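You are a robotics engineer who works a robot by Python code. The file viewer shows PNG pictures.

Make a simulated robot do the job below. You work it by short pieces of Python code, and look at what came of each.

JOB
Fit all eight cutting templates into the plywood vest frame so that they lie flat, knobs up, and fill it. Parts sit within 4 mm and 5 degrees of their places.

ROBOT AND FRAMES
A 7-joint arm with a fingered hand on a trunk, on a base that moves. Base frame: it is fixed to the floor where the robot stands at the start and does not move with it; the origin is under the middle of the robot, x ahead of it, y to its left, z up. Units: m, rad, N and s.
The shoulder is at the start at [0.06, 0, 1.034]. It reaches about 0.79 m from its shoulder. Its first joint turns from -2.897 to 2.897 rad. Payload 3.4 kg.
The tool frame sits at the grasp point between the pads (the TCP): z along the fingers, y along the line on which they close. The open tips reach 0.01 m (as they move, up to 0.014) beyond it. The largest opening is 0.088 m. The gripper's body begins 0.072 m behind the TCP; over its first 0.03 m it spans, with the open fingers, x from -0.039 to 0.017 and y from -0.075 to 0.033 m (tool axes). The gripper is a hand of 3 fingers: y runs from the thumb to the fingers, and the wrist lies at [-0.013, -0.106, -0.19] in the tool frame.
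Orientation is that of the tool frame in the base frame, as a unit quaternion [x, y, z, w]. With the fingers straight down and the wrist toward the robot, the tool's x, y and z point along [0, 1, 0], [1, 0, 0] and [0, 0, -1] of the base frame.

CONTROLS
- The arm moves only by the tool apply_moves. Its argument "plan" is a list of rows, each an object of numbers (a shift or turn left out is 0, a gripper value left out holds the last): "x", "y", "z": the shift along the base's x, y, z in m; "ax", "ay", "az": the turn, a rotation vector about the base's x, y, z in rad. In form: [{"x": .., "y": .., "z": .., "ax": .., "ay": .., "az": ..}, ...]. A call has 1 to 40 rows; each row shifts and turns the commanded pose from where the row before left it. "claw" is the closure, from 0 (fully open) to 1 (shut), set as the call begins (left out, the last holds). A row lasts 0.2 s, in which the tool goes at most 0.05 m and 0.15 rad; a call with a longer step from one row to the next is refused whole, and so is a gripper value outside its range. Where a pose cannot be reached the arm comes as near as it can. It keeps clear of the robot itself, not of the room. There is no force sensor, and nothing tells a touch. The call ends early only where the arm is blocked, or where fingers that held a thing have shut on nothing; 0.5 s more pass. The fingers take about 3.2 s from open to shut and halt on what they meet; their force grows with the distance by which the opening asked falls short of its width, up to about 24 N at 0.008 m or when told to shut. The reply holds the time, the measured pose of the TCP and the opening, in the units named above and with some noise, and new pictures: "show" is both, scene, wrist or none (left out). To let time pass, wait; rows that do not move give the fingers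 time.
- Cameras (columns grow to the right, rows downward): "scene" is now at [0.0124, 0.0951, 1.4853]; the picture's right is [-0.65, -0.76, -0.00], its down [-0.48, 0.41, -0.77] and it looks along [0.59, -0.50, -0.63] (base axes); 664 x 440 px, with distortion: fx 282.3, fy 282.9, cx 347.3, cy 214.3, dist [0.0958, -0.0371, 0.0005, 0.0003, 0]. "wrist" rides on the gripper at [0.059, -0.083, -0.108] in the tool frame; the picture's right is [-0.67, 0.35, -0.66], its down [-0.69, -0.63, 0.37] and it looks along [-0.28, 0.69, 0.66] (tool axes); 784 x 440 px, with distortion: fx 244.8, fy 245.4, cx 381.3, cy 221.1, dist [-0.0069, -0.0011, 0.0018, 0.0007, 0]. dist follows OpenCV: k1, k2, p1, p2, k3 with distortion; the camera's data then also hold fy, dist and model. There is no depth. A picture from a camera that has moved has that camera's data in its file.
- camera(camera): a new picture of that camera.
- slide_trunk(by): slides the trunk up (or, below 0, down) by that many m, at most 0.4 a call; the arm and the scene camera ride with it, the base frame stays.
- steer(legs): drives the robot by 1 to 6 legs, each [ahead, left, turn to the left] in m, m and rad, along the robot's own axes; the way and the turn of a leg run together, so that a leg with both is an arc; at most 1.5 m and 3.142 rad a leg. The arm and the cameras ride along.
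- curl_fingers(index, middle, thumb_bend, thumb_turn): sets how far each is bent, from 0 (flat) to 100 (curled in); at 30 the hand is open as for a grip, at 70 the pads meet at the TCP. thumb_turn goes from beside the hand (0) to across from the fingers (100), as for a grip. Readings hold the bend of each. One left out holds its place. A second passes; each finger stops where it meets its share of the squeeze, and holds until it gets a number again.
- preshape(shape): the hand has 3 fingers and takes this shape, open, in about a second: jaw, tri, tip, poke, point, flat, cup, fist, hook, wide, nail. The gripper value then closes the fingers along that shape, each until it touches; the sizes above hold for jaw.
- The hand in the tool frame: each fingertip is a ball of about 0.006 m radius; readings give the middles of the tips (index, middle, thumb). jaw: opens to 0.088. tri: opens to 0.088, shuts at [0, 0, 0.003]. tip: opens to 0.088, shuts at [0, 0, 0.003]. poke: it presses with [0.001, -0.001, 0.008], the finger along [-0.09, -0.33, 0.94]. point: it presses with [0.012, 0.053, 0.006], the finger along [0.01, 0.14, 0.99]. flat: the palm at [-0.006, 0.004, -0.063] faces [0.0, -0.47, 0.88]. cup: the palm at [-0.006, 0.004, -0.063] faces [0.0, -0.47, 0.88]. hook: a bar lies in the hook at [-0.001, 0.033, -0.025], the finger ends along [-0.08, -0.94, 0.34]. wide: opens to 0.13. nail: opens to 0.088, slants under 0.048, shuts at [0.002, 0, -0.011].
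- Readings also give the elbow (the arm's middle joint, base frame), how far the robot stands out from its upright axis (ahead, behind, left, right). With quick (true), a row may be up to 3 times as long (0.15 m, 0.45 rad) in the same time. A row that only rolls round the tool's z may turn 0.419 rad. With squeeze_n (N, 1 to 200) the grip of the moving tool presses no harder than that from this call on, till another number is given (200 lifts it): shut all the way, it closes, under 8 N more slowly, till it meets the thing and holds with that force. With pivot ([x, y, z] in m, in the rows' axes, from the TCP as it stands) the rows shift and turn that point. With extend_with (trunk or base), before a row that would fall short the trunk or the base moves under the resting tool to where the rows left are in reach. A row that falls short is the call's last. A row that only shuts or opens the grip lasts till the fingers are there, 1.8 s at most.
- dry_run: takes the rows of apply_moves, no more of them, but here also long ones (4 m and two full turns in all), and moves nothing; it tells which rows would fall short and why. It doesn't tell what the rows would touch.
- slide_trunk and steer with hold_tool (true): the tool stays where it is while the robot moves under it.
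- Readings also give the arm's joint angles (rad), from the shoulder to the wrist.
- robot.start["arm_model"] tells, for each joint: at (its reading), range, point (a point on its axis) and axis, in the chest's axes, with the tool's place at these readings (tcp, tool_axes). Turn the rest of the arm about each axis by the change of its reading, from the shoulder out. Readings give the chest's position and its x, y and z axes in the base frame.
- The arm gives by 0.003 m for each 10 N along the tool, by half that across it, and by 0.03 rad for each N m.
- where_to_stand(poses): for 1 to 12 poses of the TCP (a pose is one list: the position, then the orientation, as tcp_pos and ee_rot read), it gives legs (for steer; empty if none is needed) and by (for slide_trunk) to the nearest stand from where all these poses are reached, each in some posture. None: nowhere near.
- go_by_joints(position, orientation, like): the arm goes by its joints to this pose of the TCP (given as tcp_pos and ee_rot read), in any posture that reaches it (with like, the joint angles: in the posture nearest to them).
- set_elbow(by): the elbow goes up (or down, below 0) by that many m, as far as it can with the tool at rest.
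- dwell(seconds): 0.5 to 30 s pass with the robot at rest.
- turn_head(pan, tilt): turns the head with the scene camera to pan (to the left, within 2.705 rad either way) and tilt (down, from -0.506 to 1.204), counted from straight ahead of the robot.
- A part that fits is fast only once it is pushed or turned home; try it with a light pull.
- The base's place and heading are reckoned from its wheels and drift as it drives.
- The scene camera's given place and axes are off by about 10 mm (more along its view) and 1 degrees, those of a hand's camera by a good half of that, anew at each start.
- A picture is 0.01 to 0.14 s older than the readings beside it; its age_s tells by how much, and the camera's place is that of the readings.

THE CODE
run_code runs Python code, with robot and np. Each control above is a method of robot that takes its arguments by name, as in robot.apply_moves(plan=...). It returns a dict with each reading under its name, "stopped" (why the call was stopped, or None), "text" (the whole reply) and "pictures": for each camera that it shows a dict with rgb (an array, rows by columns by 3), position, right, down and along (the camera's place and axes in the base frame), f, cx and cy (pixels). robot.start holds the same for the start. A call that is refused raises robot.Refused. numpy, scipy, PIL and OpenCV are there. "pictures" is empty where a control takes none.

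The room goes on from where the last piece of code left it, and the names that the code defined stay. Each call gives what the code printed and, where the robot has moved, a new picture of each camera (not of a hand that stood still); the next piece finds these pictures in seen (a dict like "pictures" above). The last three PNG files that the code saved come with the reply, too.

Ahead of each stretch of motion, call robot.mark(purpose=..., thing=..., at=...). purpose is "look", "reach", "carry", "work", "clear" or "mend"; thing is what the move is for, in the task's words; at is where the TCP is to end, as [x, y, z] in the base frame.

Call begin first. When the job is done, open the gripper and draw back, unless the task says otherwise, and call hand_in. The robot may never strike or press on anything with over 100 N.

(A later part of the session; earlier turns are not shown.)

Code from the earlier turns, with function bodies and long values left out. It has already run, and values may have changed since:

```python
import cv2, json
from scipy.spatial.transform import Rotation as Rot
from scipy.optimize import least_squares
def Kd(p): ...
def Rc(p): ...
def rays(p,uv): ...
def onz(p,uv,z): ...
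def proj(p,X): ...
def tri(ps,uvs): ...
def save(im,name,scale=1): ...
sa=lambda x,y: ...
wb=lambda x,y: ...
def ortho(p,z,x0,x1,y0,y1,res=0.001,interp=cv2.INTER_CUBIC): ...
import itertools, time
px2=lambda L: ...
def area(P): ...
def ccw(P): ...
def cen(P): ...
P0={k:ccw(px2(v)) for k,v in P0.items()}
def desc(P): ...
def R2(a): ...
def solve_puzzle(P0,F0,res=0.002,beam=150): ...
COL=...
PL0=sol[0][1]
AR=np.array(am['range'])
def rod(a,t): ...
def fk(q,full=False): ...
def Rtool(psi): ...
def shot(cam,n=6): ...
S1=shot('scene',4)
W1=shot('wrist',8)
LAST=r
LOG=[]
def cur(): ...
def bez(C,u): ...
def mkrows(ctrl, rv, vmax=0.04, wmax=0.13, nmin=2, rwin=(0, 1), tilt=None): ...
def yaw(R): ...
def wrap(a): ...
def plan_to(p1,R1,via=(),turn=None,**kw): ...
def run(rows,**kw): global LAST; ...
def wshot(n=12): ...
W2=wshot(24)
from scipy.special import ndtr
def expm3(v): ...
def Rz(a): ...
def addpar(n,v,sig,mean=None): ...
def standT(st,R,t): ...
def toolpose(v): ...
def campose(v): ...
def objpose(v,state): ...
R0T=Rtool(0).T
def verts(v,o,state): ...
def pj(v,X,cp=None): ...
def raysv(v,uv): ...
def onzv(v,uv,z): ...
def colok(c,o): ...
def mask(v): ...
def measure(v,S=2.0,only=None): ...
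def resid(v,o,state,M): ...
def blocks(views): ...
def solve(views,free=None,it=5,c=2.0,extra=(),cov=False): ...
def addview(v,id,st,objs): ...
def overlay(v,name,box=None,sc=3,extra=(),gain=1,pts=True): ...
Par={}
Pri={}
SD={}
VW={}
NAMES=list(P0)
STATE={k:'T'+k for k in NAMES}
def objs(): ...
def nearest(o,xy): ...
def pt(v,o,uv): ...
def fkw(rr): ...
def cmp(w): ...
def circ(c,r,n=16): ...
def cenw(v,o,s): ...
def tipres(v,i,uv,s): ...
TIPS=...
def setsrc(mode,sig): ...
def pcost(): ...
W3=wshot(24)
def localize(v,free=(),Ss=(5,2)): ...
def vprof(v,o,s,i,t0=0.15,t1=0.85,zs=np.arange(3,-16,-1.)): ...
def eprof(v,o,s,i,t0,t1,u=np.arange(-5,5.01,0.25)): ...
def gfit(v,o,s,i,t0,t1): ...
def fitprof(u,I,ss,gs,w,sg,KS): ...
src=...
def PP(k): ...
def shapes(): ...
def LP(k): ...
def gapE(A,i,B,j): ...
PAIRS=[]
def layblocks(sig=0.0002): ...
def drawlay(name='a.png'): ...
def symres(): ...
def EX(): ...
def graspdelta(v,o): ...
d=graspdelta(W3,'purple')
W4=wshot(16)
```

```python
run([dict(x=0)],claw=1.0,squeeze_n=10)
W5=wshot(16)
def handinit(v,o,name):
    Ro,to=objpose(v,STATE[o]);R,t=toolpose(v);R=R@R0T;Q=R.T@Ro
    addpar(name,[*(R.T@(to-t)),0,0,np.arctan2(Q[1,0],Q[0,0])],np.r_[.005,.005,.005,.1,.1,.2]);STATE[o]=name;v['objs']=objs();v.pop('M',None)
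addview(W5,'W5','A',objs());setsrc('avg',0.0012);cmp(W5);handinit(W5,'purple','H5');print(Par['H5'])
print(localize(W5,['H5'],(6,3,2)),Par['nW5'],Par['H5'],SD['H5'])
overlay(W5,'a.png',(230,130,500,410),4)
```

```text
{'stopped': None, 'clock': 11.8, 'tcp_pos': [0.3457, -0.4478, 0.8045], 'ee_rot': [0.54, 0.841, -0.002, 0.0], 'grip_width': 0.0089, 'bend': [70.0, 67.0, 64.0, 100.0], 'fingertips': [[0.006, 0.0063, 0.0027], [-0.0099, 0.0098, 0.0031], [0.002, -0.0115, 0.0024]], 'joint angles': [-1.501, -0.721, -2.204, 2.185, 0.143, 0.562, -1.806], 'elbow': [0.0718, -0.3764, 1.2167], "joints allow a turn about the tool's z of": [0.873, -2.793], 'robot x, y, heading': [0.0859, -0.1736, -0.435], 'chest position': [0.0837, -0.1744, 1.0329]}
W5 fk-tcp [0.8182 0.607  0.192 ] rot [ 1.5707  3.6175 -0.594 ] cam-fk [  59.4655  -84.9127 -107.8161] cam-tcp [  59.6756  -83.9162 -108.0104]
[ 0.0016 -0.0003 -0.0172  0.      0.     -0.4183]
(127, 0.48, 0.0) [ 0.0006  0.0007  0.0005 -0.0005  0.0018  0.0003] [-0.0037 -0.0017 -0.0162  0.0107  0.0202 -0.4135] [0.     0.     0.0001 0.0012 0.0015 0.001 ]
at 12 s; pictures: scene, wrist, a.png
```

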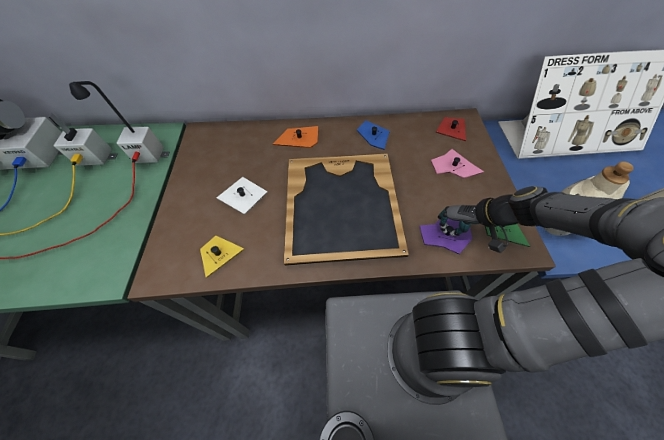

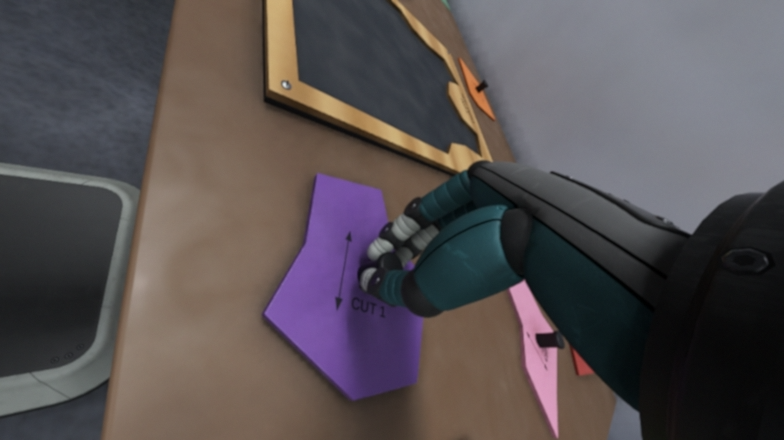

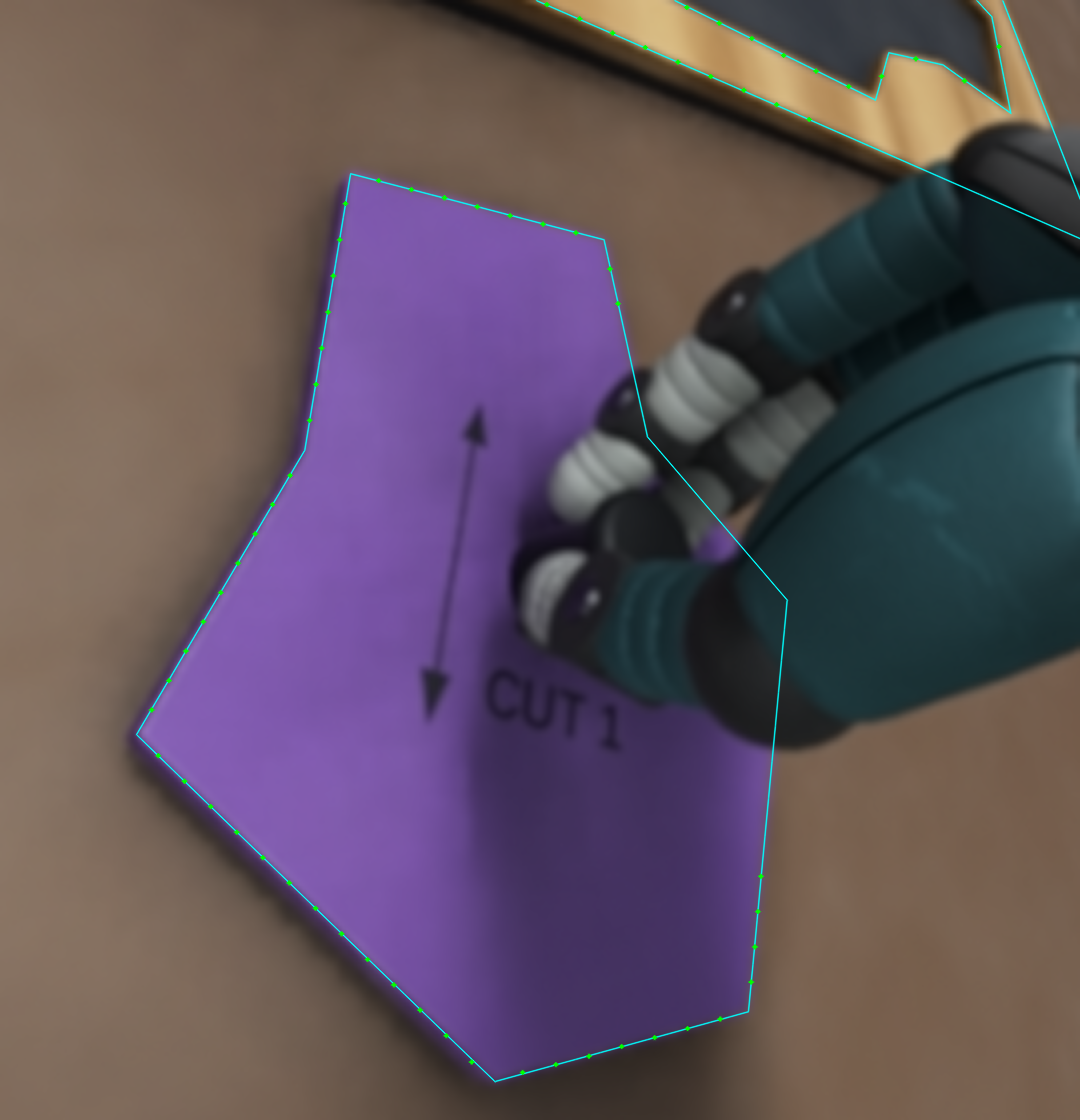

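```python
def toolfor(hname,xyth,z,level=True):
    s=Par[hname];Rh=(expm3([s[3],s[4],0]) if level else np.eye(3))@Rz(s[5]);R=Rz(xyth[2])@Rh.T
    return np.array([xyth[0],xyth[1],z])-R@s[:3],R@R0T.T
def vest(a,l): return R2(Par['ax'][2])@np.array([a,l])
Par['zq'][:]=Par['zf']-0.002;Pri['zq']=(Par['zq'].copy(),np.array([0.01]))
L=Par['Lpurple'].copy();L[:2]+=vest(-0.005,-0.001)
p1,R1=toolfor('H5',L,Par['zf'][0]+0.025,level=False);p0=cur()[0]
rows=plan_to(p1,R1,via=[p0+[0,0,0.085],p1+[0,0,0.04]],vmax=0.035,wmax=0.13,rwin=(0.06,0.97))
print(len(rows),p1,np.degrees(yaw(R1)),robot.dry_run(plan=rows)['text'])
print(np.cumsum([[r['x'],r['y'],r['z']] for r in rows],0)[:6])
robot.mark(purpose='carry',thing='purple template',at=(p1-[0,0,0.027]).tolist())
run(rows)
def newhand(id,o,st,n=16):
    v=wshot(n);old=STATE[o];addpar('H'+id,Par[old],np.r_[.005,.005,.005,.1,.1,.2]);STATE[o]='H'+id
    addview(v,id,st,objs());setsrc('avg',0.0012);return v
W6=newhand('W6','purple','A');cmp(W6)
print(localize(W6,['HW6'],(8,5,3,2)),Par['nW6'],Par['HW6'])
overlay(W6,'a.png',(0,0,600,440),2.5)
```

```text
15 [ 0.6681 -0.2284  0.8357] -45.425621559229306 every row is in reach
fingertips at the last pose, as now bent (base frame): [[0.677, -0.228, 0.833], [0.669, -0.242, 0.833], [0.661, -0.219, 0.834]]
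[[0.0005 0.0004 0.0058]
 [0.0075 0.0051 0.0208]
 [0.0276 0.0187 0.0367]
 [0.0549 0.0374 0.0478]
 [0.0833 0.0567 0.0547]
 [0.112  0.0762 0.0591]]
{'stopped': 'stopped in row 9: the held thing left the tool; the commanded pose is now the measured one', 'clock': 15.8, 'tcp_pos': [0.5333, -0.3172, 0.8666], 'ee_rot': [0.8, 0.601, -0.003, -0.002], 'grip_width': 0.0, 'bend': [70.0, 71.0, 70.0, 100.0], 'fingertips': [[0.0046, 0.0027, 0.0037], [-0.0083, 0.0021, 0.0029], [-0.0008, -0.0051, 0.0026]], 'joint angles': [-2.658, -0.258, -2.534, 2.26, -1.316, 0.099, 1.194], 'elbow': [0.212, -0.2599, 1.2783], "joints allow a turn about the tool's z of": [2.269, 0.0], 'robot x, y, heading': [0.0859, -0.1736, -0.435], 'chest position': [0.0842, -0.174, 1.0334], 'stopped in row 9': 'the held thing left the tool; the commanded pose is now the measured one'}
W6 fk-tcp [ 1.3646 -1.4226  0.7031] rot [-0.3722 -0.864  -1.8548] cam-fk [  60.2512  -83.9021 -107.37  ] cam-tcp [  59.2627  -82.2005 -108.0826]
(164, 0.7, 0.0) [-0.0012 -0.0042  0.0006 -0.0003 -0.0021 -0.0009] [-0.0004  0.0011 -0.0167 -0.0048  0.0055 -0.85  ]
at 16 s; pictures: scene, wrist, a.png
```

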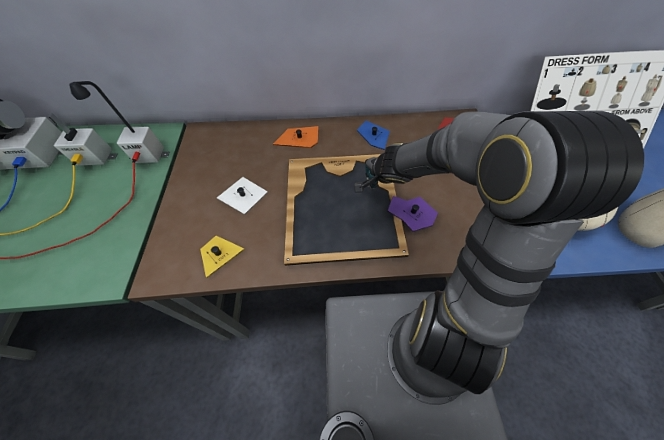

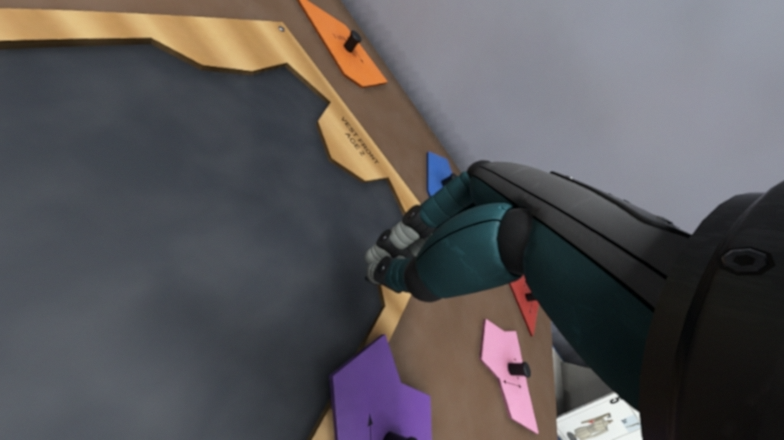

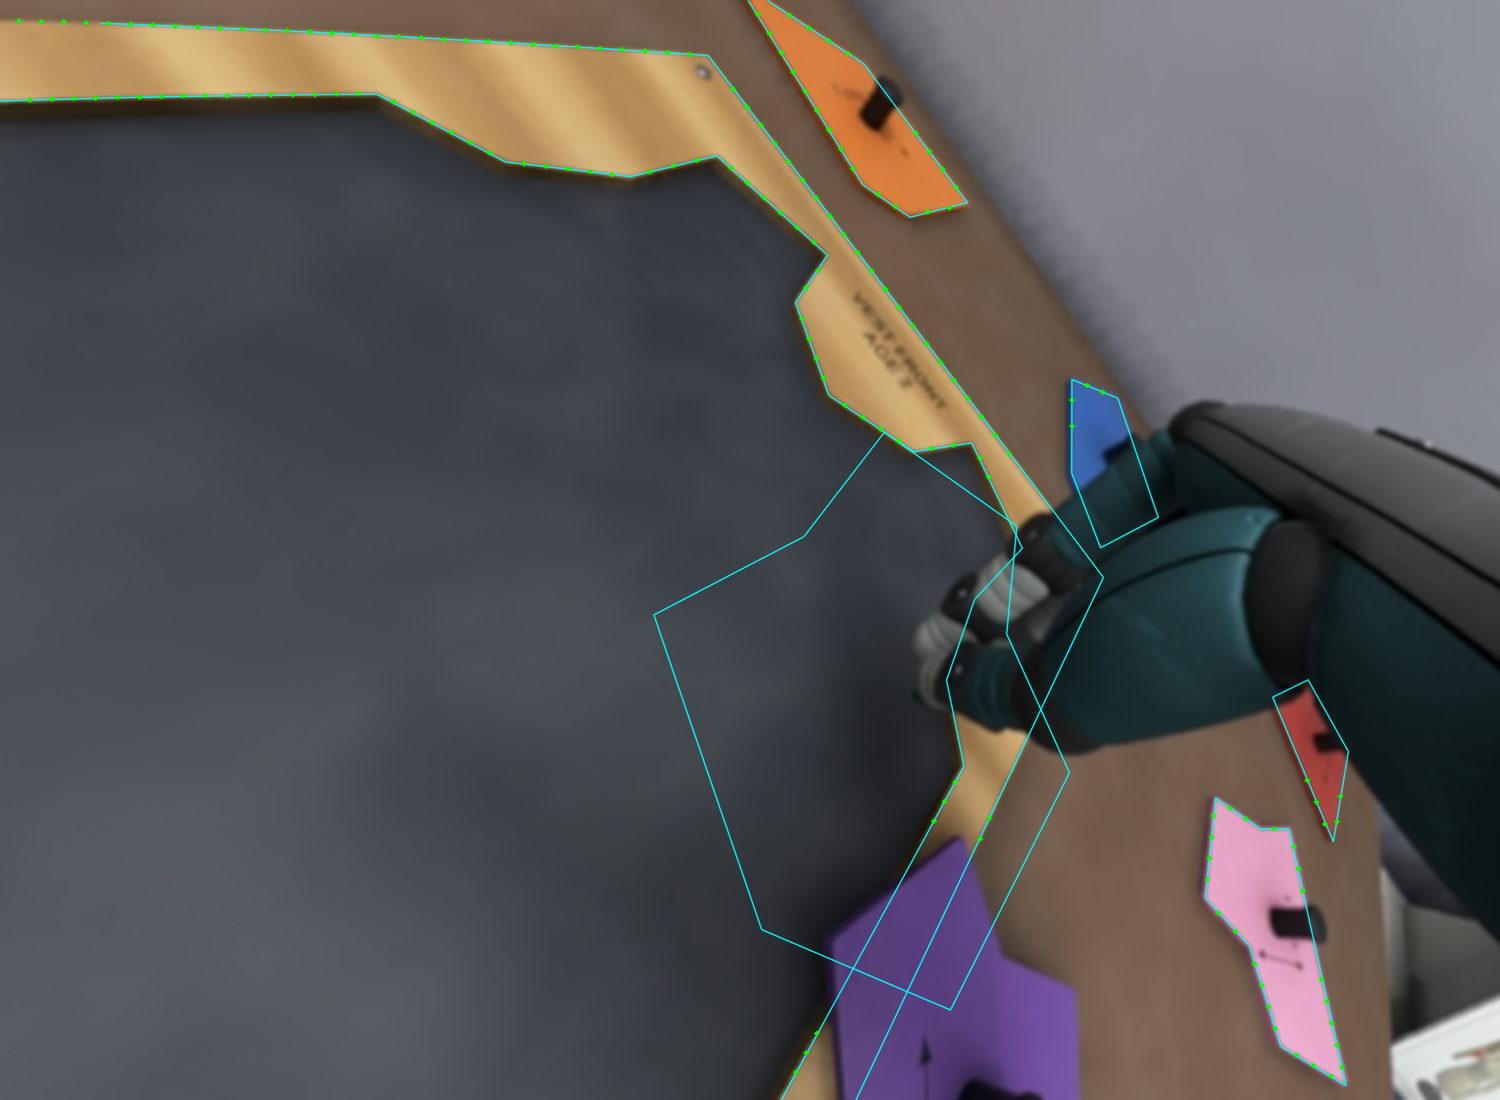

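```python
W6['objs']=[x for x in W6['objs'] if x[0]!='purple'];W6['xm']=[[(325,370),(385,328),(440,395),(440,440),(325,440)]];measure(W6,2)
for mode in('tcp','cam','avg'):
    setsrc(mode,0.0007 if mode!='avg' else 0.0008);print(mode,solve(VW.values(),extra=EX(),it=3),pcost(),Par['camwrist'],SD['camwrist'],Par['zp'],SD['zp'],Par['zf'],Par['H5'],Par['gap'],Par['inwrist'])
    for n in Par:
        if n[:2]=='nW' and mode!='avg': print('  ',n,(Par[n]*1000).round(1))
def jac(q):
    p,R,pts,axs=fk(q,True);return p,R,np.vstack([np.cross(axs,p-pts).T,axs.T])
def simrows(q,rows,C,sub=4,w=np.ones(7)):
    q=np.array(q,float);p,R=fk(q);out=[q.copy()]
    for r in rows:
        dp=C.T@np.array([r.get(k,0) for k in 'xyz']);dw=C.T@np.array([r.get(k,0) for k in('ax','ay','az')])
        for _ in range(sub):
            p=p+dp/sub;R=expm3(dw/sub)@R
            for _ in range(2):
                pc,Rq,J=jac(q);e=np.r_[p-pc,Rot.from_matrix(R@Rq.T).as_rotvec()];q+=w*(J.T@np.linalg.solve((J*w)@J.T+1e-6*np.eye(6),e))
        out.append(q.copy())
    return np.array(out)
q=W1['read']['joint angles'];C=np.array(LAST['chest axes']).T
for i,(rows,kw,rr) in enumerate(LOG):
    Q=simrows(q,rows[:9] if i==4 else rows,C);print(Q[-1].round(2),rr['joint angles']);q=rr['joint angles']
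print(Q.round(2))
```

```text
tcp (1577, 0.39, 0.003) 24.96071375608585 [-0.0012  0.0026  0.0042  0.0012 -0.0068  0.0003] [0.0003 0.0004 0.0009 0.002  0.0017 0.0015] [0.7841] [0.0008] [0.7911] [-0.0012 -0.0029 -0.0185  0.0117  0.0204 -0.4087] [0.0017 0.0008] [-0.0001 -0.0058 -0.8165]
   nW0 [-0.1  0.2 -0.6 -0.4  0.2  0.1]
   nW1 [-0.3  0.1  0.3  0.1  0.4 -0.7]
   nW2 [ 1.1 -0.3  0.1  0.6  0.6  0.3]
   nW3 [-0.5 -0.9  0.7 -0.5  0.6 -0.3]
   nW4 [-0.   0.8 -0.4  0.8 -2.   1. ]
   nW5 [-0.1  0.8 -0.3 -0.6  2.   0.4]
   nW6 [-0.2 -0.7  0.1 -0.6 -1.3 -1.1]
cam (1577, 0.37, 0.003) 28.121865521131276 [-0.0015  0.002   0.0044 -0.003  -0.008   0.0031] [0.0003 0.0004 0.0009 0.002  0.0017 0.0015] [0.7849] [0.0008] [0.7919] [-0.0012 -0.0027 -0.0185  0.0118  0.0201 -0.412 ] [0.0017 0.0008] [-0.0028 -0.7891 -0.4696]
   nW0 [ 0.3 -0.3  0.1 -0.6 -0.1 -0.3]
   nW1 [ 0.8  0.   1.1  0.3 -0.1 -0.6]
   nW2 [-1.2  0.7 -0.4  0.4  0.7  0.4]
   nW3 [-0.7  0.1 -0.3 -0.7  0.9 -0.1]
   nW4 [ 0.2  0.1 -0.6  0.8 -1.7  1.2]
   nW5 [ 0.8  0.4  0.  -0.7  2.   0.2]
   nW6 [-0.3 -1.2  0.3 -0.6 -1.4 -1. ]
avg (1577, 0.38, 0.003) 17.732497021064113 [-0.0013  0.0023  0.0041 -0.001  -0.0072  0.0018] [0.0003 0.0004 0.001  0.0021 0.0018 0.0016] [0.7847] [0.0008] [0.7916] [-0.0013 -0.0027 -0.0184  0.0117  0.0203 -0.4105] [0.0017 0.0008] [-0.0013 -0.3488 -0.652 ]
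[-0.96 -0.25 -1.66  2.12  0.45  1.05 -1.81] [-0.974, -0.237, -1.691, 2.115, 0.475, 1.065, -1.833]
[-1.46 -0.63 -2.14  2.18  0.21  0.65 -1.8 ] [-1.45, -0.627, -2.131, 2.183, 0.201, 0.642, -1.792]
[-1.51 -0.72 -2.21  2.18  0.15  0.56 -1.82] [-1.504, -0.721, -2.206, 2.183, 0.141, 0.562, -1.805]
[-1.5  -0.72 -2.21  2.18  0.14  0.56 -1.8 ] [-1.501, -0.721, -2.204, 2.185, 0.143, 0.562, -1.806]
[-3.5  -0.24 -3.37  2.23  0.63  0.04 -0.57] [-2.658, -0.258, -2.534, 2.26, -1.316, 0.099, 1.194]
[[-1.5  -0.72 -2.2   2.18  0.14  0.56 -1.81]
 [-1.49 -0.7  -2.19  2.19  0.15  0.57 -1.8 ]
 [-1.48 -0.66 -2.14  2.2   0.18  0.59 -1.78]
 [-1.47 -0.58 -2.06  2.26  0.27  0.52 -1.69]
 [-1.5  -0.51 -1.98  2.32  0.37  0.41 -1.58]
 [-1.58 -0.44 -1.94  2.35  0.47  0.29 -1.45]
 [-1.73 -0.37 -1.95  2.37  0.55  0.17 -1.3 ]
 [-2.01 -0.29 -2.1   2.35  0.62  0.08 -1.12]
 [-2.58 -0.22 -2.55  2.3   0.66  0.03 -0.88]
 [-3.5  -0.24 -3.37  2.23  0.63  0.04 -0.57]]
at 16 s; pictures: none, as the robot has not moved
```

```python
S3=shot('scene',3)
addpar('Xp1',[0.43,-0.385,0.794,0,0,-0.35],np.r_[.03,.03,.01,.2,.2,.5]);STATE['purple']='Xp1'
addview(S3,'S3','A',objs());W6['objs']=objs();W6['xm']=[]
print(pj(W6,verts(W6,'purple','Xp1')[0]).round(),pj(S3,verts(S3,'purple','Xp1')[0]).round())
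save(S3['rgb'][180:250,370:460],'a.png',10);save(W6['rgb'][310:440,300:460],'b.png',6)
```

```text
[[286. 404.]
 [299. 503.]
 [286. 621.]
 [379. 605.]
 [425. 527.]
 [415. 409.]
 [376. 399.]
 [353. 347.]] [[383. 220.]
 [400. 228.]
 [411. 238.]
 [430. 230.]
 [435. 216.]
 [415. 201.]
 [402. 207.]
 [388. 204.]]
at 16 s; pictures: a.png, b.png
```

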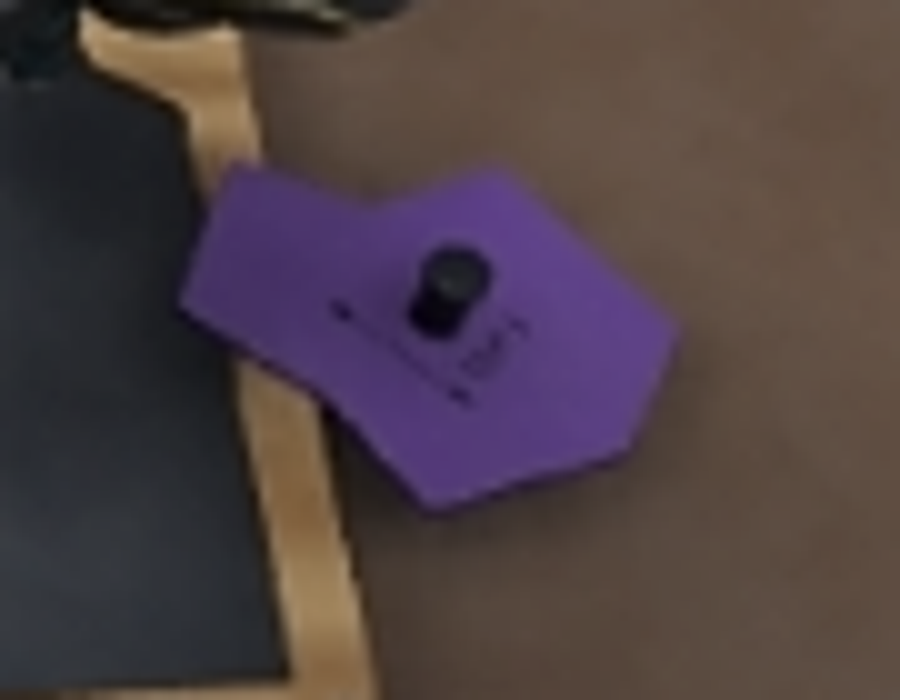

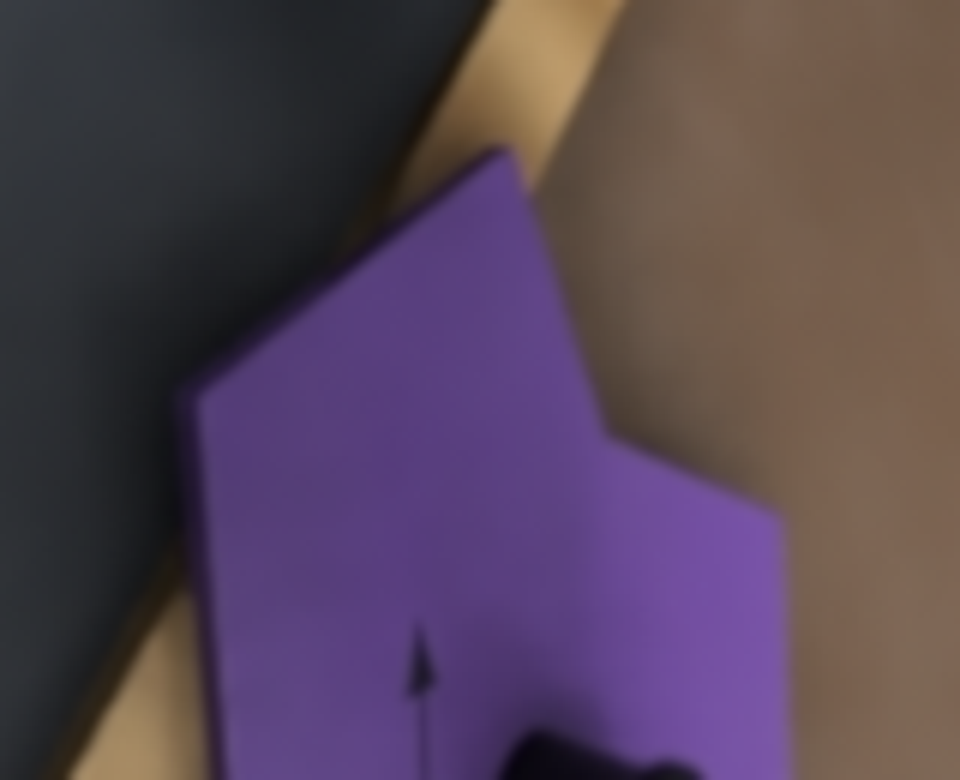

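```python
def ptb(v,o,s,i,uv): return (lambda:pj(v,verts(v,o,s)[0][i])[0]-np.array(uv),[s],False)
ex=[ptb(S3,'purple','Xp1',i,(370+x/10-.45,180+y/10-.45)) for i,(x,y) in {0:(178,303),2:(433,513),3:(628,452),4:(682,327),5:(497,165),7:(233,160)}.items()]
ex+=[ptb(W6,'purple','Xp1',i,(300+x/6-.42,310+y/6-.42)) for i,(x,y) in {0:(196,397),7:(509,145),6:(607,434),5:(782,514)}.items()]
solve([],extra=ex);print(Par['Xp1'])
for S in(3,2):
    measure(S3,S);measure(W6,S);print(solve([S3,W6],free=lambda n:n in('Xp1','nS3','nW6')),Par['Xp1'],SD['Xp1'],Par['nS3'])
print(Par['Lpurple'],np.degrees(Par['Lpurple'][2]-Par['Xp1'][5]))
overlay(S3,'a.png',(180,100,550,290),4)
for k in NAMES: print(k,Par['T'+k],Par['L'+k],round(np.degrees(wrap(Par['L'+k][2]-Par['T'+k][2]))))
zt=Par['zp'][0]-0.004
E=onzv(S1,[(310/2.4-.3,716/2.4-.3),(1330/2.4-.3,639/2.4-.3)],zt);print(E,(E[:,:2]-[0.0838,-0.174])@R2(-0.432))
for v,uv in((S1,(789/2.4,714/2.4)),(S1,(1103/2.4,698/2.4))): print((onzv(v,[uv],0.879)[:,:2]-[0.0838,-0.174])@R2(-0.432))
q=raysv(W2,None);n3=np.array([0.9082,-0.4185,0])
for uv in[(2,195),(85,0),(112,0),(24,240)]:
    d=rays(q,[uv])[0];t=(0.18-(q['position']-[0.0838,-0.174,0])@n3)/(d@n3);print(uv,q['position']+t*d)
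```

```text
[ 0.445  -0.4072  0.792   0.0895 -0.0506 -0.4127]
(338, 0.32, 0.003) [ 0.4446 -0.4069  0.7923  0.0966 -0.049  -0.417 ] [0.0001 0.0005 0.0006 0.0038 0.0039 0.0022] [-0.0002 -0.0001  0.0004 -0.0002  0.0002 -0.0001]
(343, 0.35, 0.003) [ 0.4446 -0.407   0.7922  0.0966 -0.0487 -0.4165] [0.0001 0.0005 0.0006 0.0038 0.0039 0.0022] [-0.0003 -0.0001  0.0003 -0.0002  0.0002  0.    ]
[ 0.6728 -0.226  -1.2038] -45.10640499520781
yellow [0.5835 0.1089 0.0149] [ 0.4634 -0.1845 -0.7082] -41
white [ 0.7375 -0.0027  0.0109] [ 0.5508 -0.2371  2.4379] 139
orange [ 0.8857 -0.2473  0.0127] [ 0.5159 -0.3274  1.7534] 100
blue [ 0.7777 -0.4801  0.0018] [ 0.4311 -0.2724 -2.469 ] -142
red [ 0.6689 -0.7348  0.0124] [ 0.5106 -0.1129 -2.8943] -167
pink [ 0.5311 -0.6309  0.0055] [ 0.6274 -0.3333 -2.0003] -115
green [ 0.2996 -0.5978  0.0199] [ 0.5951 -0.1542  0.1316] 6
purple [ 0.3494 -0.447   0.0145] [ 0.6728 -0.226  -1.2038] -70
[[ 0.5684  0.3145  0.7807]
 [ 0.1512 -0.6223  0.7807]] [[ 0.2356  0.6465]
 [ 0.249  -0.3789]]
[[0.1704 0.1791]]
[[ 0.1688 -0.0913]]
(2, 195) [ 0.2123 -0.3252  0.8637]
(85, 0) [ 0.2785 -0.1815  0.8678]
(112, 0) [ 0.3077 -0.1183  0.8249]
(24, 240) [ 0.2085 -0.3336  0.8199]
at 16 s; pictures: a.png
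```

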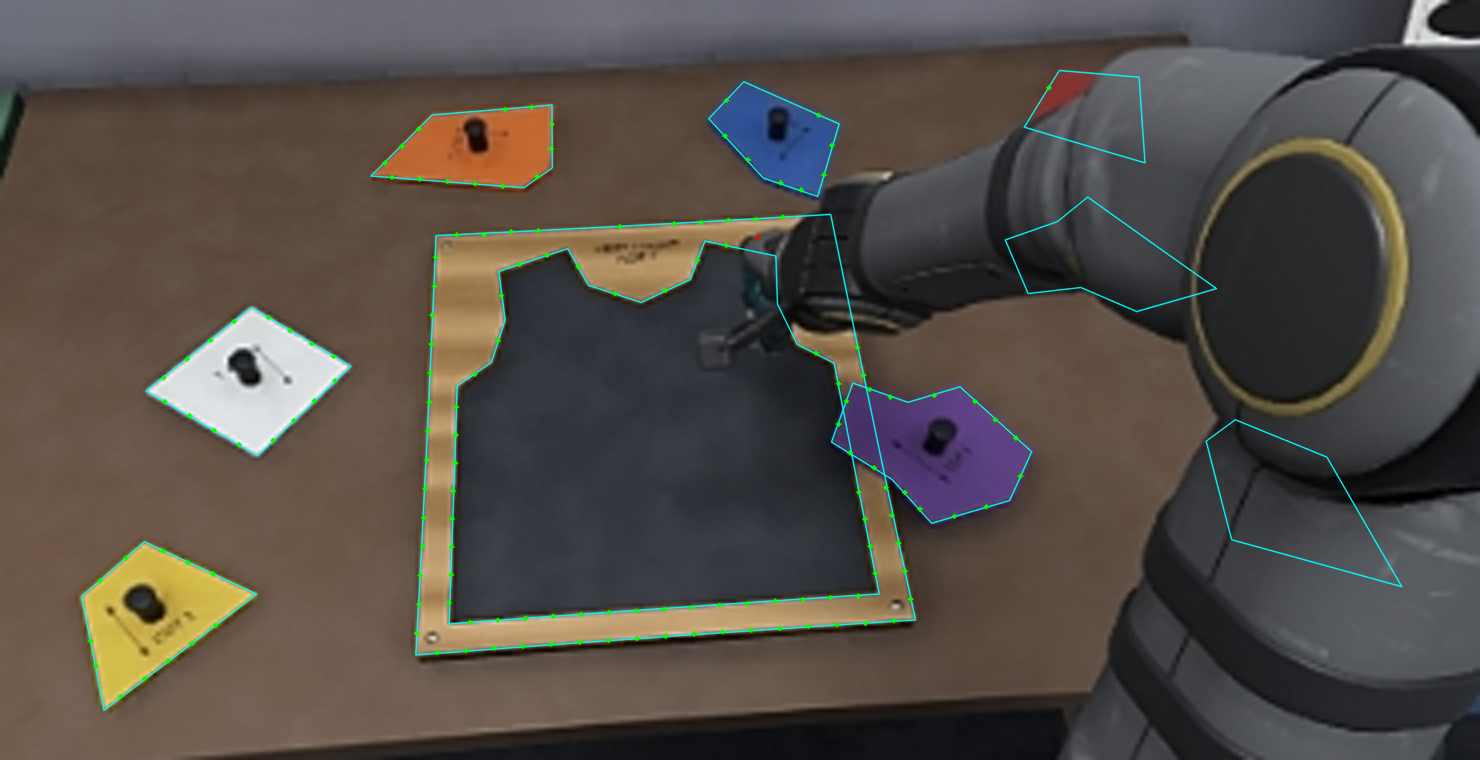

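```python
CA=np.array(LAST['chest axes']).T;cA=np.array(LAST['chest position']);HD=np.arctan2(CA[1,0],CA[0,0])
def ik(p,R,q0,c=cA,C=CA):
    q=np.array(q0,float);p=C.T@(p-c);R=C.T@R
    for _ in range(80):
        pc,Rq,J=jac(q);e=np.r_[p-pc,Rot.from_matrix(R@Rq.T).as_rotvec()]
        if np.linalg.norm(e)<1e-5: break
        dq=J.T@np.linalg.solve(J@J.T+1e-4*np.eye(6),e);q+=dq*min(1,0.3/abs(dq).max())
    return q,np.linalg.norm(e)
def simseg(q,p0,s0,p1,s1,c0,c1,h=0.07):
    n=int(max(np.linalg.norm(p1-p0)/0.025+3,abs(s1-s0)/0.09))+1;u=np.linspace(0,1,n+1)[1:]
    P=p0+u[:,None]*(p1-p0);P[:,2]+=h*np.sqrt(np.clip(4*u*(1-u),0,1));q=q.copy();mx=0;mg=9;el=9;tot=0
    for p,a in zip(P,u):
        p=CA.T@(p-c0-a*(c1-c0));R=CA.T@Rtool(s0+a*(s1-s0));q0=q.copy()
        for _ in range(2):
            pc,Rq,pts,axs=fk(q,True);J=np.vstack([np.cross(axs,pc-pts).T,axs.T]);E=R@Rq.T;e=np.r_[p-pc,0.5*np.array([E[2,1]-E[1,2],E[0,2]-E[2,0],E[1,0]-E[0,1]])]
            q+=J.T@np.linalg.solve(J@J.T+1e-6*np.eye(6),e)
        mx=max(mx,abs(q-q0)[[0,1,2,4,5,6]].max());mg=min(mg,(q-AR[:,0]).min(),(AR[:,1]-q).min(),q[3]-0.45);el=min(el,pts[3][2]);tot+=np.linalg.norm(q-q0)
        if mg<0 or mx>1: return q,1e3,(mx,mg,el)
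    return q,tot+0.05*n+30*max(0,mx-0.2)+30*max(0,0.2-mg)+50*max(0,0.0-el),(round(mx,2),round(mg,2),round(el,2))
cB=cA+CA[:,0]*0.105+[0,0,0.03]
def pickp(k): return np.r_[Par['T'+k][:2],0.805]
def placep(k): return np.r_[Par['L'+k][:2],0.81]
def beam(states,seq,width=10,grid=range(-90,91,20)):
    for k,c0,c1 in seq:
        new=[];pk=pickp(k);pl=placep(k);th=wrap(Par['L'+k][2]-Par['T'+k][2]);rad=np.arctan2(*(pk-c0-CA[:,0]*0.061)[1::-1])
        for cost,q,p,s,c,hist in states:
            for g in grid:
                s1=rad+np.radians(g)
                if np.linalg.norm(pk+Rtool(s1)@[-0.013,-0.106,-0.19]-c0-CA[:,0]*0.061)>0.567: continue
                q1,k1,i1=simseg(q,p,s,pk,s1,c,c0)
                if k1>100: continue
                for t in ([th] if abs(th)<2.3 else [th,th-np.sign(th)*2*np.pi]):
                    q2,k2,i2=simseg(q1,pk,s1,pl,s1+t,c0,c1)
                    if k2<100: new.append((cost+k1+k2,q2,pl,s1+t,c1,hist+[(k,round(np.degrees(s1)),round(np.degrees(s1+t)),q1.round(2),q2.round(2),np.array(i1),np.array(i2))]))
        states=sorted(new,key=lambda x:x[0])[:width]
    return states
t0=time.time();st=[];pk=np.r_[Par['Xp1'][:2],0.81]
for ps in (-60,-45,10,25,40):
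    for q1,q3 in((0.2,0),(0.9,0.7),(-0.5,-0.7)):
        s=np.radians(ps)
        for sg in (1,-1):
            q,e=ik(pk,Rtool(s),[q1,0.4,q3,2.1,sg*1.0,0.6,-sg*1.3])
            if e>1e-3 or (q<AR[:,0]).any() or (q>AR[:,1]).any() or any(abs(q-x[5][0][3]).max()<0.2 for x in st): continue
            q2,k2,i2=simseg(q,pk,s,placep('purple'),s-np.radians(45),cA,cA)
            if k2<100: st.append((k2,q2,placep('purple'),s-np.radians(45),cA,[('purple',ps,ps-45,q.round(2),q2.round(2),np.array(i2))]))
print(len(st))
res=beam(st,[('pink',cA,cA),('red',cB,cB),('orange',cB,cB),('blue',cB,cA),('green',cA,cA),('yellow',cA,cA),('white',cA,cA)],width=14)
print(time.time()-t0)
for x in res[:1]+res[-1:]:
    print(x[0]);[print('  ',*h) for h in x[5]]
```

```text
20
11.747793674468994
59.06371952311124
   purple 40 -5 [-0.01  0.62 -0.52  2.    1.19  1.05 -2.44] [-0.71  0.76 -0.44  1.71  1.29  0.22 -1.07] [0.15 0.51 0.17]
   pink 2 -113 [ 0.3   1.16 -0.53  1.01  1.29  1.02 -1.65] [-0.99  1.54 -1.42  1.14  0.83  1.36  1.51] [0.12 0.56 0.08] [0.2  0.52 0.  ]
   red -39 155 [ 0.22  1.39 -0.7   0.73  1.21  0.65 -0.74] [-0.64  0.69  0.06  1.88  0.4   1.13 -2.72] [0.14 0.28 0.02] [0.19 0.28 0.06]
   orange 10 109 [-0.57  1.31 -0.49  0.79  0.99  0.57 -0.73] [-0.11  0.67 -0.2   1.95  0.59  1.14 -2.84] [0.16 0.33 0.04] [0.2  0.16 0.08]
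   blue 6 -135 [-0.1   1.1  -0.35  1.17  1.23  0.65 -1.45] [-1.59  1.47 -1.42  2.04  0.89  1.38  1.61] [0.11 0.25 0.09] [0.18 0.52 0.02]
   green -138 -132 [-0.49  1.37 -1.34  1.88  0.94  0.81  0.9 ] [-1.22  1.54 -1.4   1.    0.9   1.77  2.08] [0.09 0.4  0.03] [0.09 0.24 0.  ]
   yellow -55 -97 [-1.75  1.55 -1.39  0.95  0.8   1.32  1.47] [-1.94  1.42 -1.4   2.1   0.88  1.12  1.34] [ 0.08  0.22 -0.  ] [0.09 0.47 0.02]
   white -12 127 [-1.31  1.37 -1.08  1.    0.94  0.66  0.31] [-0.45  0.98 -0.39  1.28  0.67  1.55 -2.76] [0.09 0.51 0.04] [0.22 0.25 0.07]
59.69919202221901
   purple 40 -5 [-0.01  0.62 -0.52  2.    1.19  1.05 -2.44] [-0.71  0.76 -0.44  1.71  1.29  0.22 -1.07] [0.15 0.51 0.17]
   pink 2 -113 [ 0.3   1.16 -0.53  1.01  1.29  1.02 -1.65] [-0.99  1.54 -1.42  1.14  0.83  1.36  1.51] [0.12 0.56 0.08] [0.2  0.52 0.  ]
   red -39 155 [ 0.22  1.39 -0.7   0.73  1.21  0.65 -0.74] [-0.64  0.69  0.06  1.88  0.4   1.13 -2.72] [0.14 0.28 0.02] [0.19 0.28 0.06]
   orange 10 109 [-0.57  1.31 -0.49  0.79  0.99  0.57 -0.73] [-0.11  0.67 -0.2   1.95  0.59  1.14 -2.84] [0.16 0.33 0.04] [0.2  0.16 0.08]
   blue -14 -155 [-0.24  1.05 -0.43  1.31  1.27  0.42 -1.16] [-1.45  1.49 -1.42  1.93  0.92  1.57  1.86] [0.11 0.25 0.11] [0.16 0.43 0.02]
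   green -138 -132 [-0.49  1.37 -1.33  1.88  0.93  0.81  0.9 ] [-1.22  1.54 -1.4   1.    0.9   1.77  2.08] [0.09 0.43 0.03] [0.09 0.24 0.  ]
   yellow -55 -97 [-1.75  1.55 -1.39  0.95  0.8   1.32  1.47] [-1.94  1.42 -1.4   2.1   0.88  1.12  1.34] [0.08 0.22 0.  ] [0.09 0.47 0.02]
   white -32 107 [-1.27  1.52 -1.28  0.74  0.84  0.94  0.87] [-0.45  0.9  -0.43  1.44  0.85  1.42 -2.59] [0.1  0.29 0.  ] [0.22 0.41 0.03]
at 16 s; pictures: none, as the robot has not moved
```

```python
qn=np.array(LAST['joint angles']);Rx,tx=objpose(W6,'Xp1');cx=cenw(W6,'purple','Xp1');Tl=expm3([*Par['Xp1'][3:5],0])
for x in st:
    h=x[5][0];R=Tl@Rtool(np.radians(h[1]));q,e=ik(cx+Rx[:,2]*0.085,R,h[3])
    P=np.array([CA@fk(qn+a*(q-qn))[0]+cA for a in np.linspace(0,1,30)]);dev=np.linalg.norm(P-np.linspace(P[0],P[-1],30),axis=1).max()
    b=beam([x],[('pink',cA,cA),('red',cB,cB)],width=4)
    print(*h,'zmin',P[:,2].min().round(3),'dev',dev.round(3),'dq',abs(q-qn).max().round(2),round(b[0][0],1) if b else None)
```

```text
purple -60 -105 [ 0.46  0.35  0.43  2.41  1.2  -0.48 -0.78] [-0.38  1.26  0.5   0.78  2.1  -1.58 -0.9 ] [0.4  0.19 0.06] zmin 0.867 dev 0.108 dq 3.36 None
purple -60 -105 [-0.07  0.32 -0.11  2.41 -1.99  0.34  2.51] [-0.56  1.21  0.05  0.78 -0.63  1.47  2.15] [0.53 0.19 0.07] zmin 0.867 dev 0.069 dq 2.63 35.0
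purple -60 -105 [ 1.02  0.56  1.    2.41  1.18 -0.74 -0.96] [-0.27  1.34  0.82  0.78  1.8  -1.69 -0.85] [0.28 0.19 0.04] zmin 0.867 dev 0.116 dq 4.03 None
purple -60 -105 [ 0.57  0.37  0.54  2.41 -1.94  0.51  2.34] [-0.35  1.27  0.57  0.78 -1.1   1.61  2.26] [0.38 0.19 0.05] zmin 0.867 dev 0.083 dq 3.35 30.3
purple -60 -105 [-0.21  0.33 -0.25  2.41  1.13 -0.3  -0.58] [-0.62  1.21 -0.1   0.78  2.64 -1.45 -1.04] [0.6  0.19 0.07] zmin 0.867 dev 0.092 dq 3.48 None
purple -45 -90 [ 0.31  0.3   0.18  2.44 -2.52  0.29  2.68] [-0.52  1.06  0.11  1.06 -0.78  1.26  2.06] [0.65 0.15 0.1 ] zmin 0.867 dev 0.082 dq 2.91 39.8
purple -45 -90 [ 1.22  0.63  1.1   2.44  0.99 -0.62 -1.16] [-0.15  1.24  0.87  1.06  1.7  -1.55 -0.93] [0.29 0.15 0.07] zmin 0.867 dev 0.091 dq 4.17 None
purple -45 -90 [ 0.77  0.37  0.64  2.44 -2.3   0.39  2.36] [-0.27  1.14  0.59  1.06 -1.19  1.42  2.18] [0.46 0.15 0.09] zmin 0.867 dev 0.079 dq 2.81 33.4
purple -45 -90 [-1.03  0.75 -1.19  2.44 -0.92 -0.46  1.53] [-0.78  1.09 -0.37  1.06 -0.34  1.15  1.89] [0.29 0.15 0.1 ] zmin 0.867 dev 0.07 dq 1.58 29.3
purple 10 -35 [ 0.52  0.42  0.09  2.24  1.34  0.53 -2.26] [-1.14  0.99 -0.88  1.64  0.69  0.33  0.29] [0.28 0.3  0.13] zmin 0.867 dev 0.101 dq 3.19 27.4
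purple 10 -35 [ 1.1   0.53  0.7   2.24  0.93  0.3  -2.  ] [-1.09  0.94 -0.81  1.64  0.51  0.3   0.42] [0.32 0.3  0.13] zmin 0.854 dev 0.106 dq 3.78 28.8
purple 10 -35 [ 1.61  1.14  1.3   2.24 -1.25  0.46 -0.18] [ 0.14  0.96  0.84  1.64 -1.68  0.87  1.73] [0.18 0.3  0.13] zmin 0.693 dev 0.232 dq 4.41 23.2
purple 10 -35 [-0.07  0.48 -0.53  2.24  1.53  0.75 -2.31] [-1.22  1.08 -1.01  1.64  0.97  0.4   0.1 ] [0.23 0.3  0.11] zmin 0.867 dev 0.102 dq 3.23 25.0
purple 25 -20 [ 0.51  0.48  0.05  2.12  1.09  0.69 -2.25] [-0.89  0.81 -0.58  1.7   0.73  0.17 -0.19] [0.2  0.4  0.16] zmin 0.867 dev 0.123 dq 3.27 23.4
purple 25 -20 [ 1.03  0.58  0.62  2.12  0.69  0.5  -1.99] [-0.83  0.78 -0.5   1.7   0.48  0.15  0.03] [0.23 0.4  0.16] zmin 0.846 dev 0.125 dq 3.77 24.6
purple 25 -20 [ 1.6   1.32  1.35  2.12 -1.08  0.68 -0.62] [ 0.15  0.88  0.74  1.7  -1.65  0.6   1.53] [0.16 0.4  0.08] zmin 0.686 dev 0.24 dq 4.35 23.0
purple 25 -20 [-0.13  0.58 -0.63  2.12 -1.75 -0.96  0.76] [-1.03  0.89 -0.77  1.7  -1.98 -0.26  2.64] [0.17 0.36 0.15] zmin 0.867 dev 0.153 dq 2.55 None
purple 40 -5 [ 1.55  1.42  1.39  2.   -0.98  0.89 -0.94] [ 0.17  0.84  0.68  1.71 -1.53  0.37  1.2 ] [0.24 0.51 0.06] zmin 0.689 dev 0.232 dq 4.27 23.5
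purple 40 -5 [-0.01  0.62 -0.52  2.    1.19  1.05 -2.44] [-0.71  0.76 -0.44  1.71  1.29  0.22 -1.07] [0.15 0.51 0.17] zmin 0.867 dev 0.149 dq 3.51 21.6
purple 40 -5 [ 0.03  0.61 -0.48  2.   -1.97 -1.03  0.71] [-0.69  0.75 -0.4   1.71 -1.89 -0.2   2.09] [0.15 0.51 0.17] zmin 0.867 dev 0.172 dq 2.72 None
at 16 s; pictures: none, as the robot has not moved
```

```python
Rg=Tl@Rtool(np.radians(38));ph=cx+Rx[:,2]*0.10
q,e=ik(ph,Rg,[0.05,0.6,-0.45,2.,1.19,1.05,-2.44]);print(q,e)
lo=[]
for a in np.linspace(0,1,21):
    p,R,pts,_=fk(qn+a*(q-qn),True);lo.append([(CA@(p+R@o)+cA)[2] for o in([0,0,0.01],[0.075,-0.083,-0.09],[0,0.06,-0.03])]+list(CA@p+cA)[:2])
print(np.min(lo,0),np.max(lo,0))
assert np.min(lo,0)[:3].min()>0.85
robot.mark(purpose='mend',thing='fallen purple template',at=(cx+Rx[:,2]*0.017).tolist())
LAST=robot.go_by_joints(position=ph.tolist(),orientation=Rot.from_matrix(Rg).as_quat().tolist(),like=q.tolist());print(LAST['text'])
W7=wshot(16);addview(W7,'W7','A',objs());setsrc('avg',0.0008);print(localize(W7),Par['nW7'])
def refit(it=2):
    o=solve(VW.values(),extra=EX(),it=it);print('BA',o,'cam',Par['camwrist'],'zp,zf,zq',Par['zp'],Par['zf'],Par['zq'],'gap',Par['gap']*1000,'b',Par['bwrist'])
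refit();print(Par['Xp1'])
```

```text
[ 0.0659  0.4461 -0.5338  1.948   1.0477  1.2334 -2.2492] 3.943154832262718e-07
[ 0.8573  0.9576  0.8969  0.3892 -0.4551] [ 0.9495  1.0445  0.9699  0.5347 -0.3186]
clock: 20.1
tcp_pos: [0.4388, -0.4174, 0.8916]
ee_rot: [0.439, 0.897, 0.052, 0.0]
grip_width: 0.0
shape: jaw
bend: [70.0, 71.0, 70.0, 100.0]
fingertips: [[0.0046, 0.0027, 0.0037], [-0.0083, 0.0021, 0.0029], [-0.0008, -0.0051, 0.0026]]
joint angles: [0.075, 0.443, -0.52, 1.95, 1.04, 1.222, -2.243]
elbow: [0.2522, -0.2828, 1.2559]
trunk travel left (down, up): [-0.507, 0.083]
robot x, y, heading: [0.0859, -0.1736, -0.435]
stands out: [0.457, 0.272, 0.277, 0.275]
chest position: [0.0845, -0.1744, 1.0339]
chest axes: [[0.9082, -0.4185, 0.0003], [0.4185, 0.9082, -0.0003], [-0.0001, 0.0004, 1.0]]
head pan, tilt: [-0.079, 0.998]
(185, 0.89, 0.0) [-0.0003 -0.0007 -0.0007 -0.0004 -0.0006  0.0007]
BA (1944, 0.39, 0.003) cam [-0.0013  0.0023  0.0037 -0.0016 -0.0075  0.0023] zp,zf,zq [0.7848] [0.7919] [0.7926] gap [1.5041 0.673 ] b [-0.0423  0.0016]
[ 0.4442 -0.4068  0.7923  0.0986 -0.0486 -0.4149]
at 20 s; pictures: scene, wrist
```

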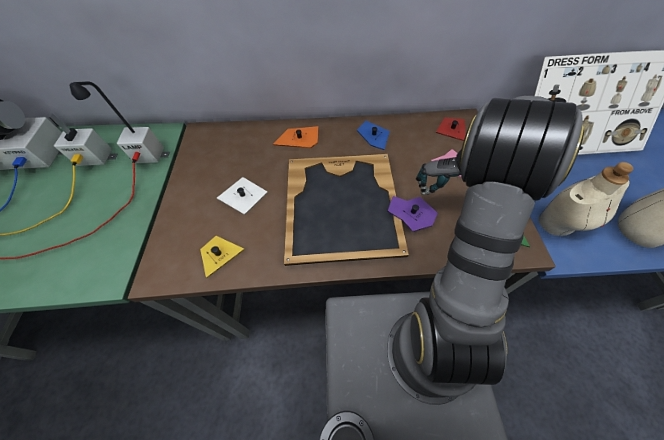

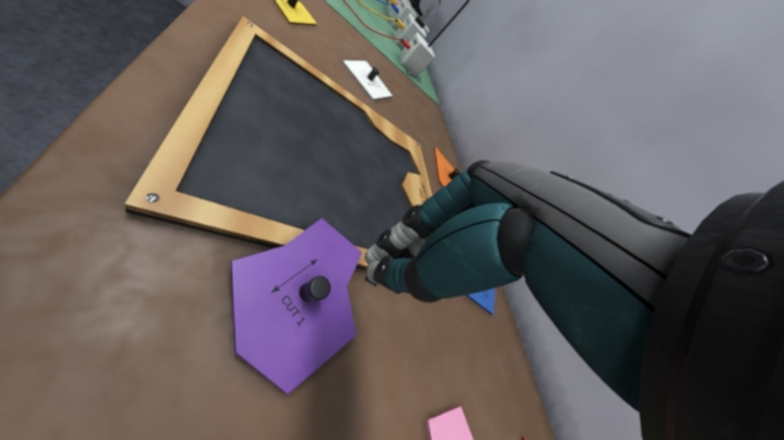

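```python
KT=np.array([-0.0013,-0.0003,0.0165])   # knob foot in the tool frame at the grip
def gdelta(v,o,up=0):
    R,t=toolpose(v);return cenw(v,o,STATE[o])-R@(KT+[0,0,up])-t
NV=[7]
def look(st,n=16,Ss=(6,3,2),hand=None,free=()):
    NV[0]+=1;id='W%d'%NV[0];v=wshot(n);free=list(free)
    if hand and STATE[hand][0]=='H':
        addpar('H'+id,Par[STATE[hand]],np.r_[.005,.005,.005,.1,.1,.2]);STATE[hand]='H'+id
    addview(v,id,st,objs());setsrc('avg',0.0008)
    if hand:
        if STATE[hand][0]!='H': handinit(v,hand,'H'+id)
        free.append('H'+id)
    o=localize(v,free,Ss);print(id,o,'n',(Par['n'+id]*1000).round(1),*(['H',(Par['H'+id][:3]*1000).round(1),np.degrees(Par['H'+id][3:]).round(2)] if hand else []))
    return v
def run(rows,**kw):
    global LAST
    r=robot.apply_moves(plan=rows,**kw);LAST=r;LOG.append((rows,kw,{k:v for k,v in r.items() if k!='pictures'}));rep(r);return r
def rep(r): print({k:r[k] for k in r if k not in('text','pictures','chest axes','head pan, tilt','stands out','shape','trunk travel left (down, up)','elbow','robot x, y, heading',"joints allow a turn about the tool's z of",'ee_rot') and r[k] is not None})
d=gdelta(W7,'purple',0.026)
run(mkrows([[0,0,0],d],[0,0,0],vmax=0.02,nmin=5),claw=0.6,squeeze_n=5)
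v=look('A');d=gdelta(v,'purple');print(d)
assert LAST['grip_width']>0.03 and np.linalg.norm(d)<0.032
run(mkrows([[0,0,0],d+Rx[:,2]*0.016,d],[0,0,0],vmax=0.018,nmin=3))
v=look('A');print(toolpose(v)[0].T@gdelta(v,'purple'))
```

```text
{'clock': 21.9, 'tcp_pos': [0.4414, -0.4101, 0.8348], 'grip_width': 0.0341, 'bend': [54.0, 54.0, 56.0, 100.0], 'fingertips': [[0.005, 0.0243, 0.003], [-0.0088, 0.0227, 0.0026], [0.0001, -0.0241, 0.0027]], 'joint angles': [0.113, 0.576, -0.454, 1.976, 1.148, 1.14, -2.382], 'chest position': [0.0845, -0.1744, 1.0339]}
W8 (158, 0.36, 0.0) n [-1.  -0.5 -0.8  0.8 -0.6  0.7]
[ 0.0014  0.0017 -0.0259]
{'clock': 23.0, 'tcp_pos': [0.4427, -0.4087, 0.8094], 'grip_width': 0.0341, 'bend': [54.0, 54.0, 56.0, 100.0], 'fingertips': [[0.005, 0.0243, 0.003], [-0.0088, 0.0227, 0.0026], [0.0001, -0.0241, 0.0027]], 'joint angles': [0.136, 0.648, -0.421, 1.967, 1.197, 1.112, -2.442], 'chest position': [0.0845, -0.1745, 1.034]}
W9 (119, 0.44, 0.0) n [-0.9  0.4 -0.4  0.4  1.7 -0.2]
[0.0001 0.0003 0.0004]
at 23 s; pictures: scene, wrist
```

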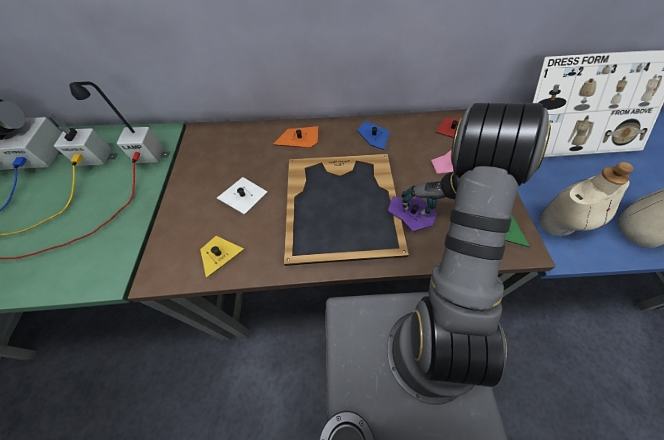

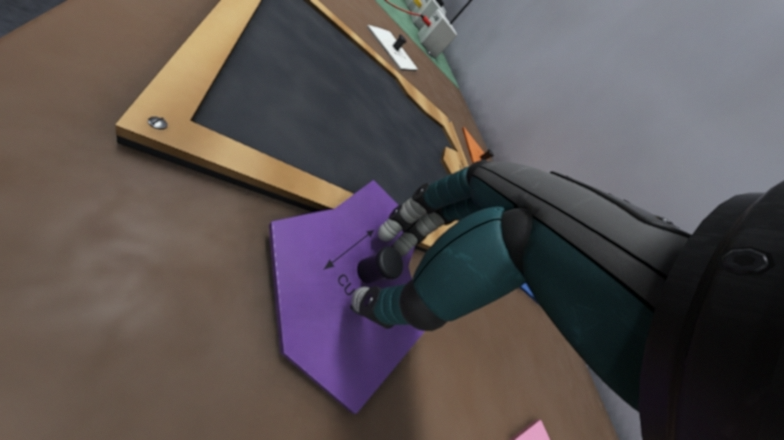

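```python
def tipgeo():
    T=np.array(LAST['fingertips'])[:,:2]*1000;c=np.linalg.solve(2*(T[1:]-T[0]),(T[1:]**2).sum(1)-(T[0]**2).sum())
    print('tips centre',c.round(1),'R',np.linalg.norm(T[0]-c).round(1),'angles',np.degrees(np.arctan2(*(T-c).T[::-1])).round())
LAST=robot.curl_fingers(index=65.5,middle=67,thumb_bend=67);rep(LAST);tipgeo()
v=look('A',hand='purple');overlay(v,'a.png',(230,150,500,430),4,gain=1.3)
```

```text
{'clock': 24.4, 'tcp_pos': [0.4426, -0.4084, 0.8089], 'grip_width': 0.0124, 'bend': [60.0, 61.0, 66.0, 100.0], 'fingertips': [[0.0045, 0.0183, 0.0034], [-0.0102, 0.0145, 0.0052], [0.0019, -0.0094, 0.0024]], 'joint angles': [0.136, 0.648, -0.421, 1.969, 1.199, 1.11, -2.443], 'chest position': [0.0845, -0.1745, 1.0339]}
tips centre [0.2 4.7] R 14.2 angles [ 72. 137. -83.]
W10 (116, 0.3, 0.0) n [-1.   0.3 -0.4 -0.1  0.8 -0.8] H [  3.9  -0.6 -16.2] [  0.24  -0.5  -61.91]
at 24 s; pictures: scene, wrist, a.png
```

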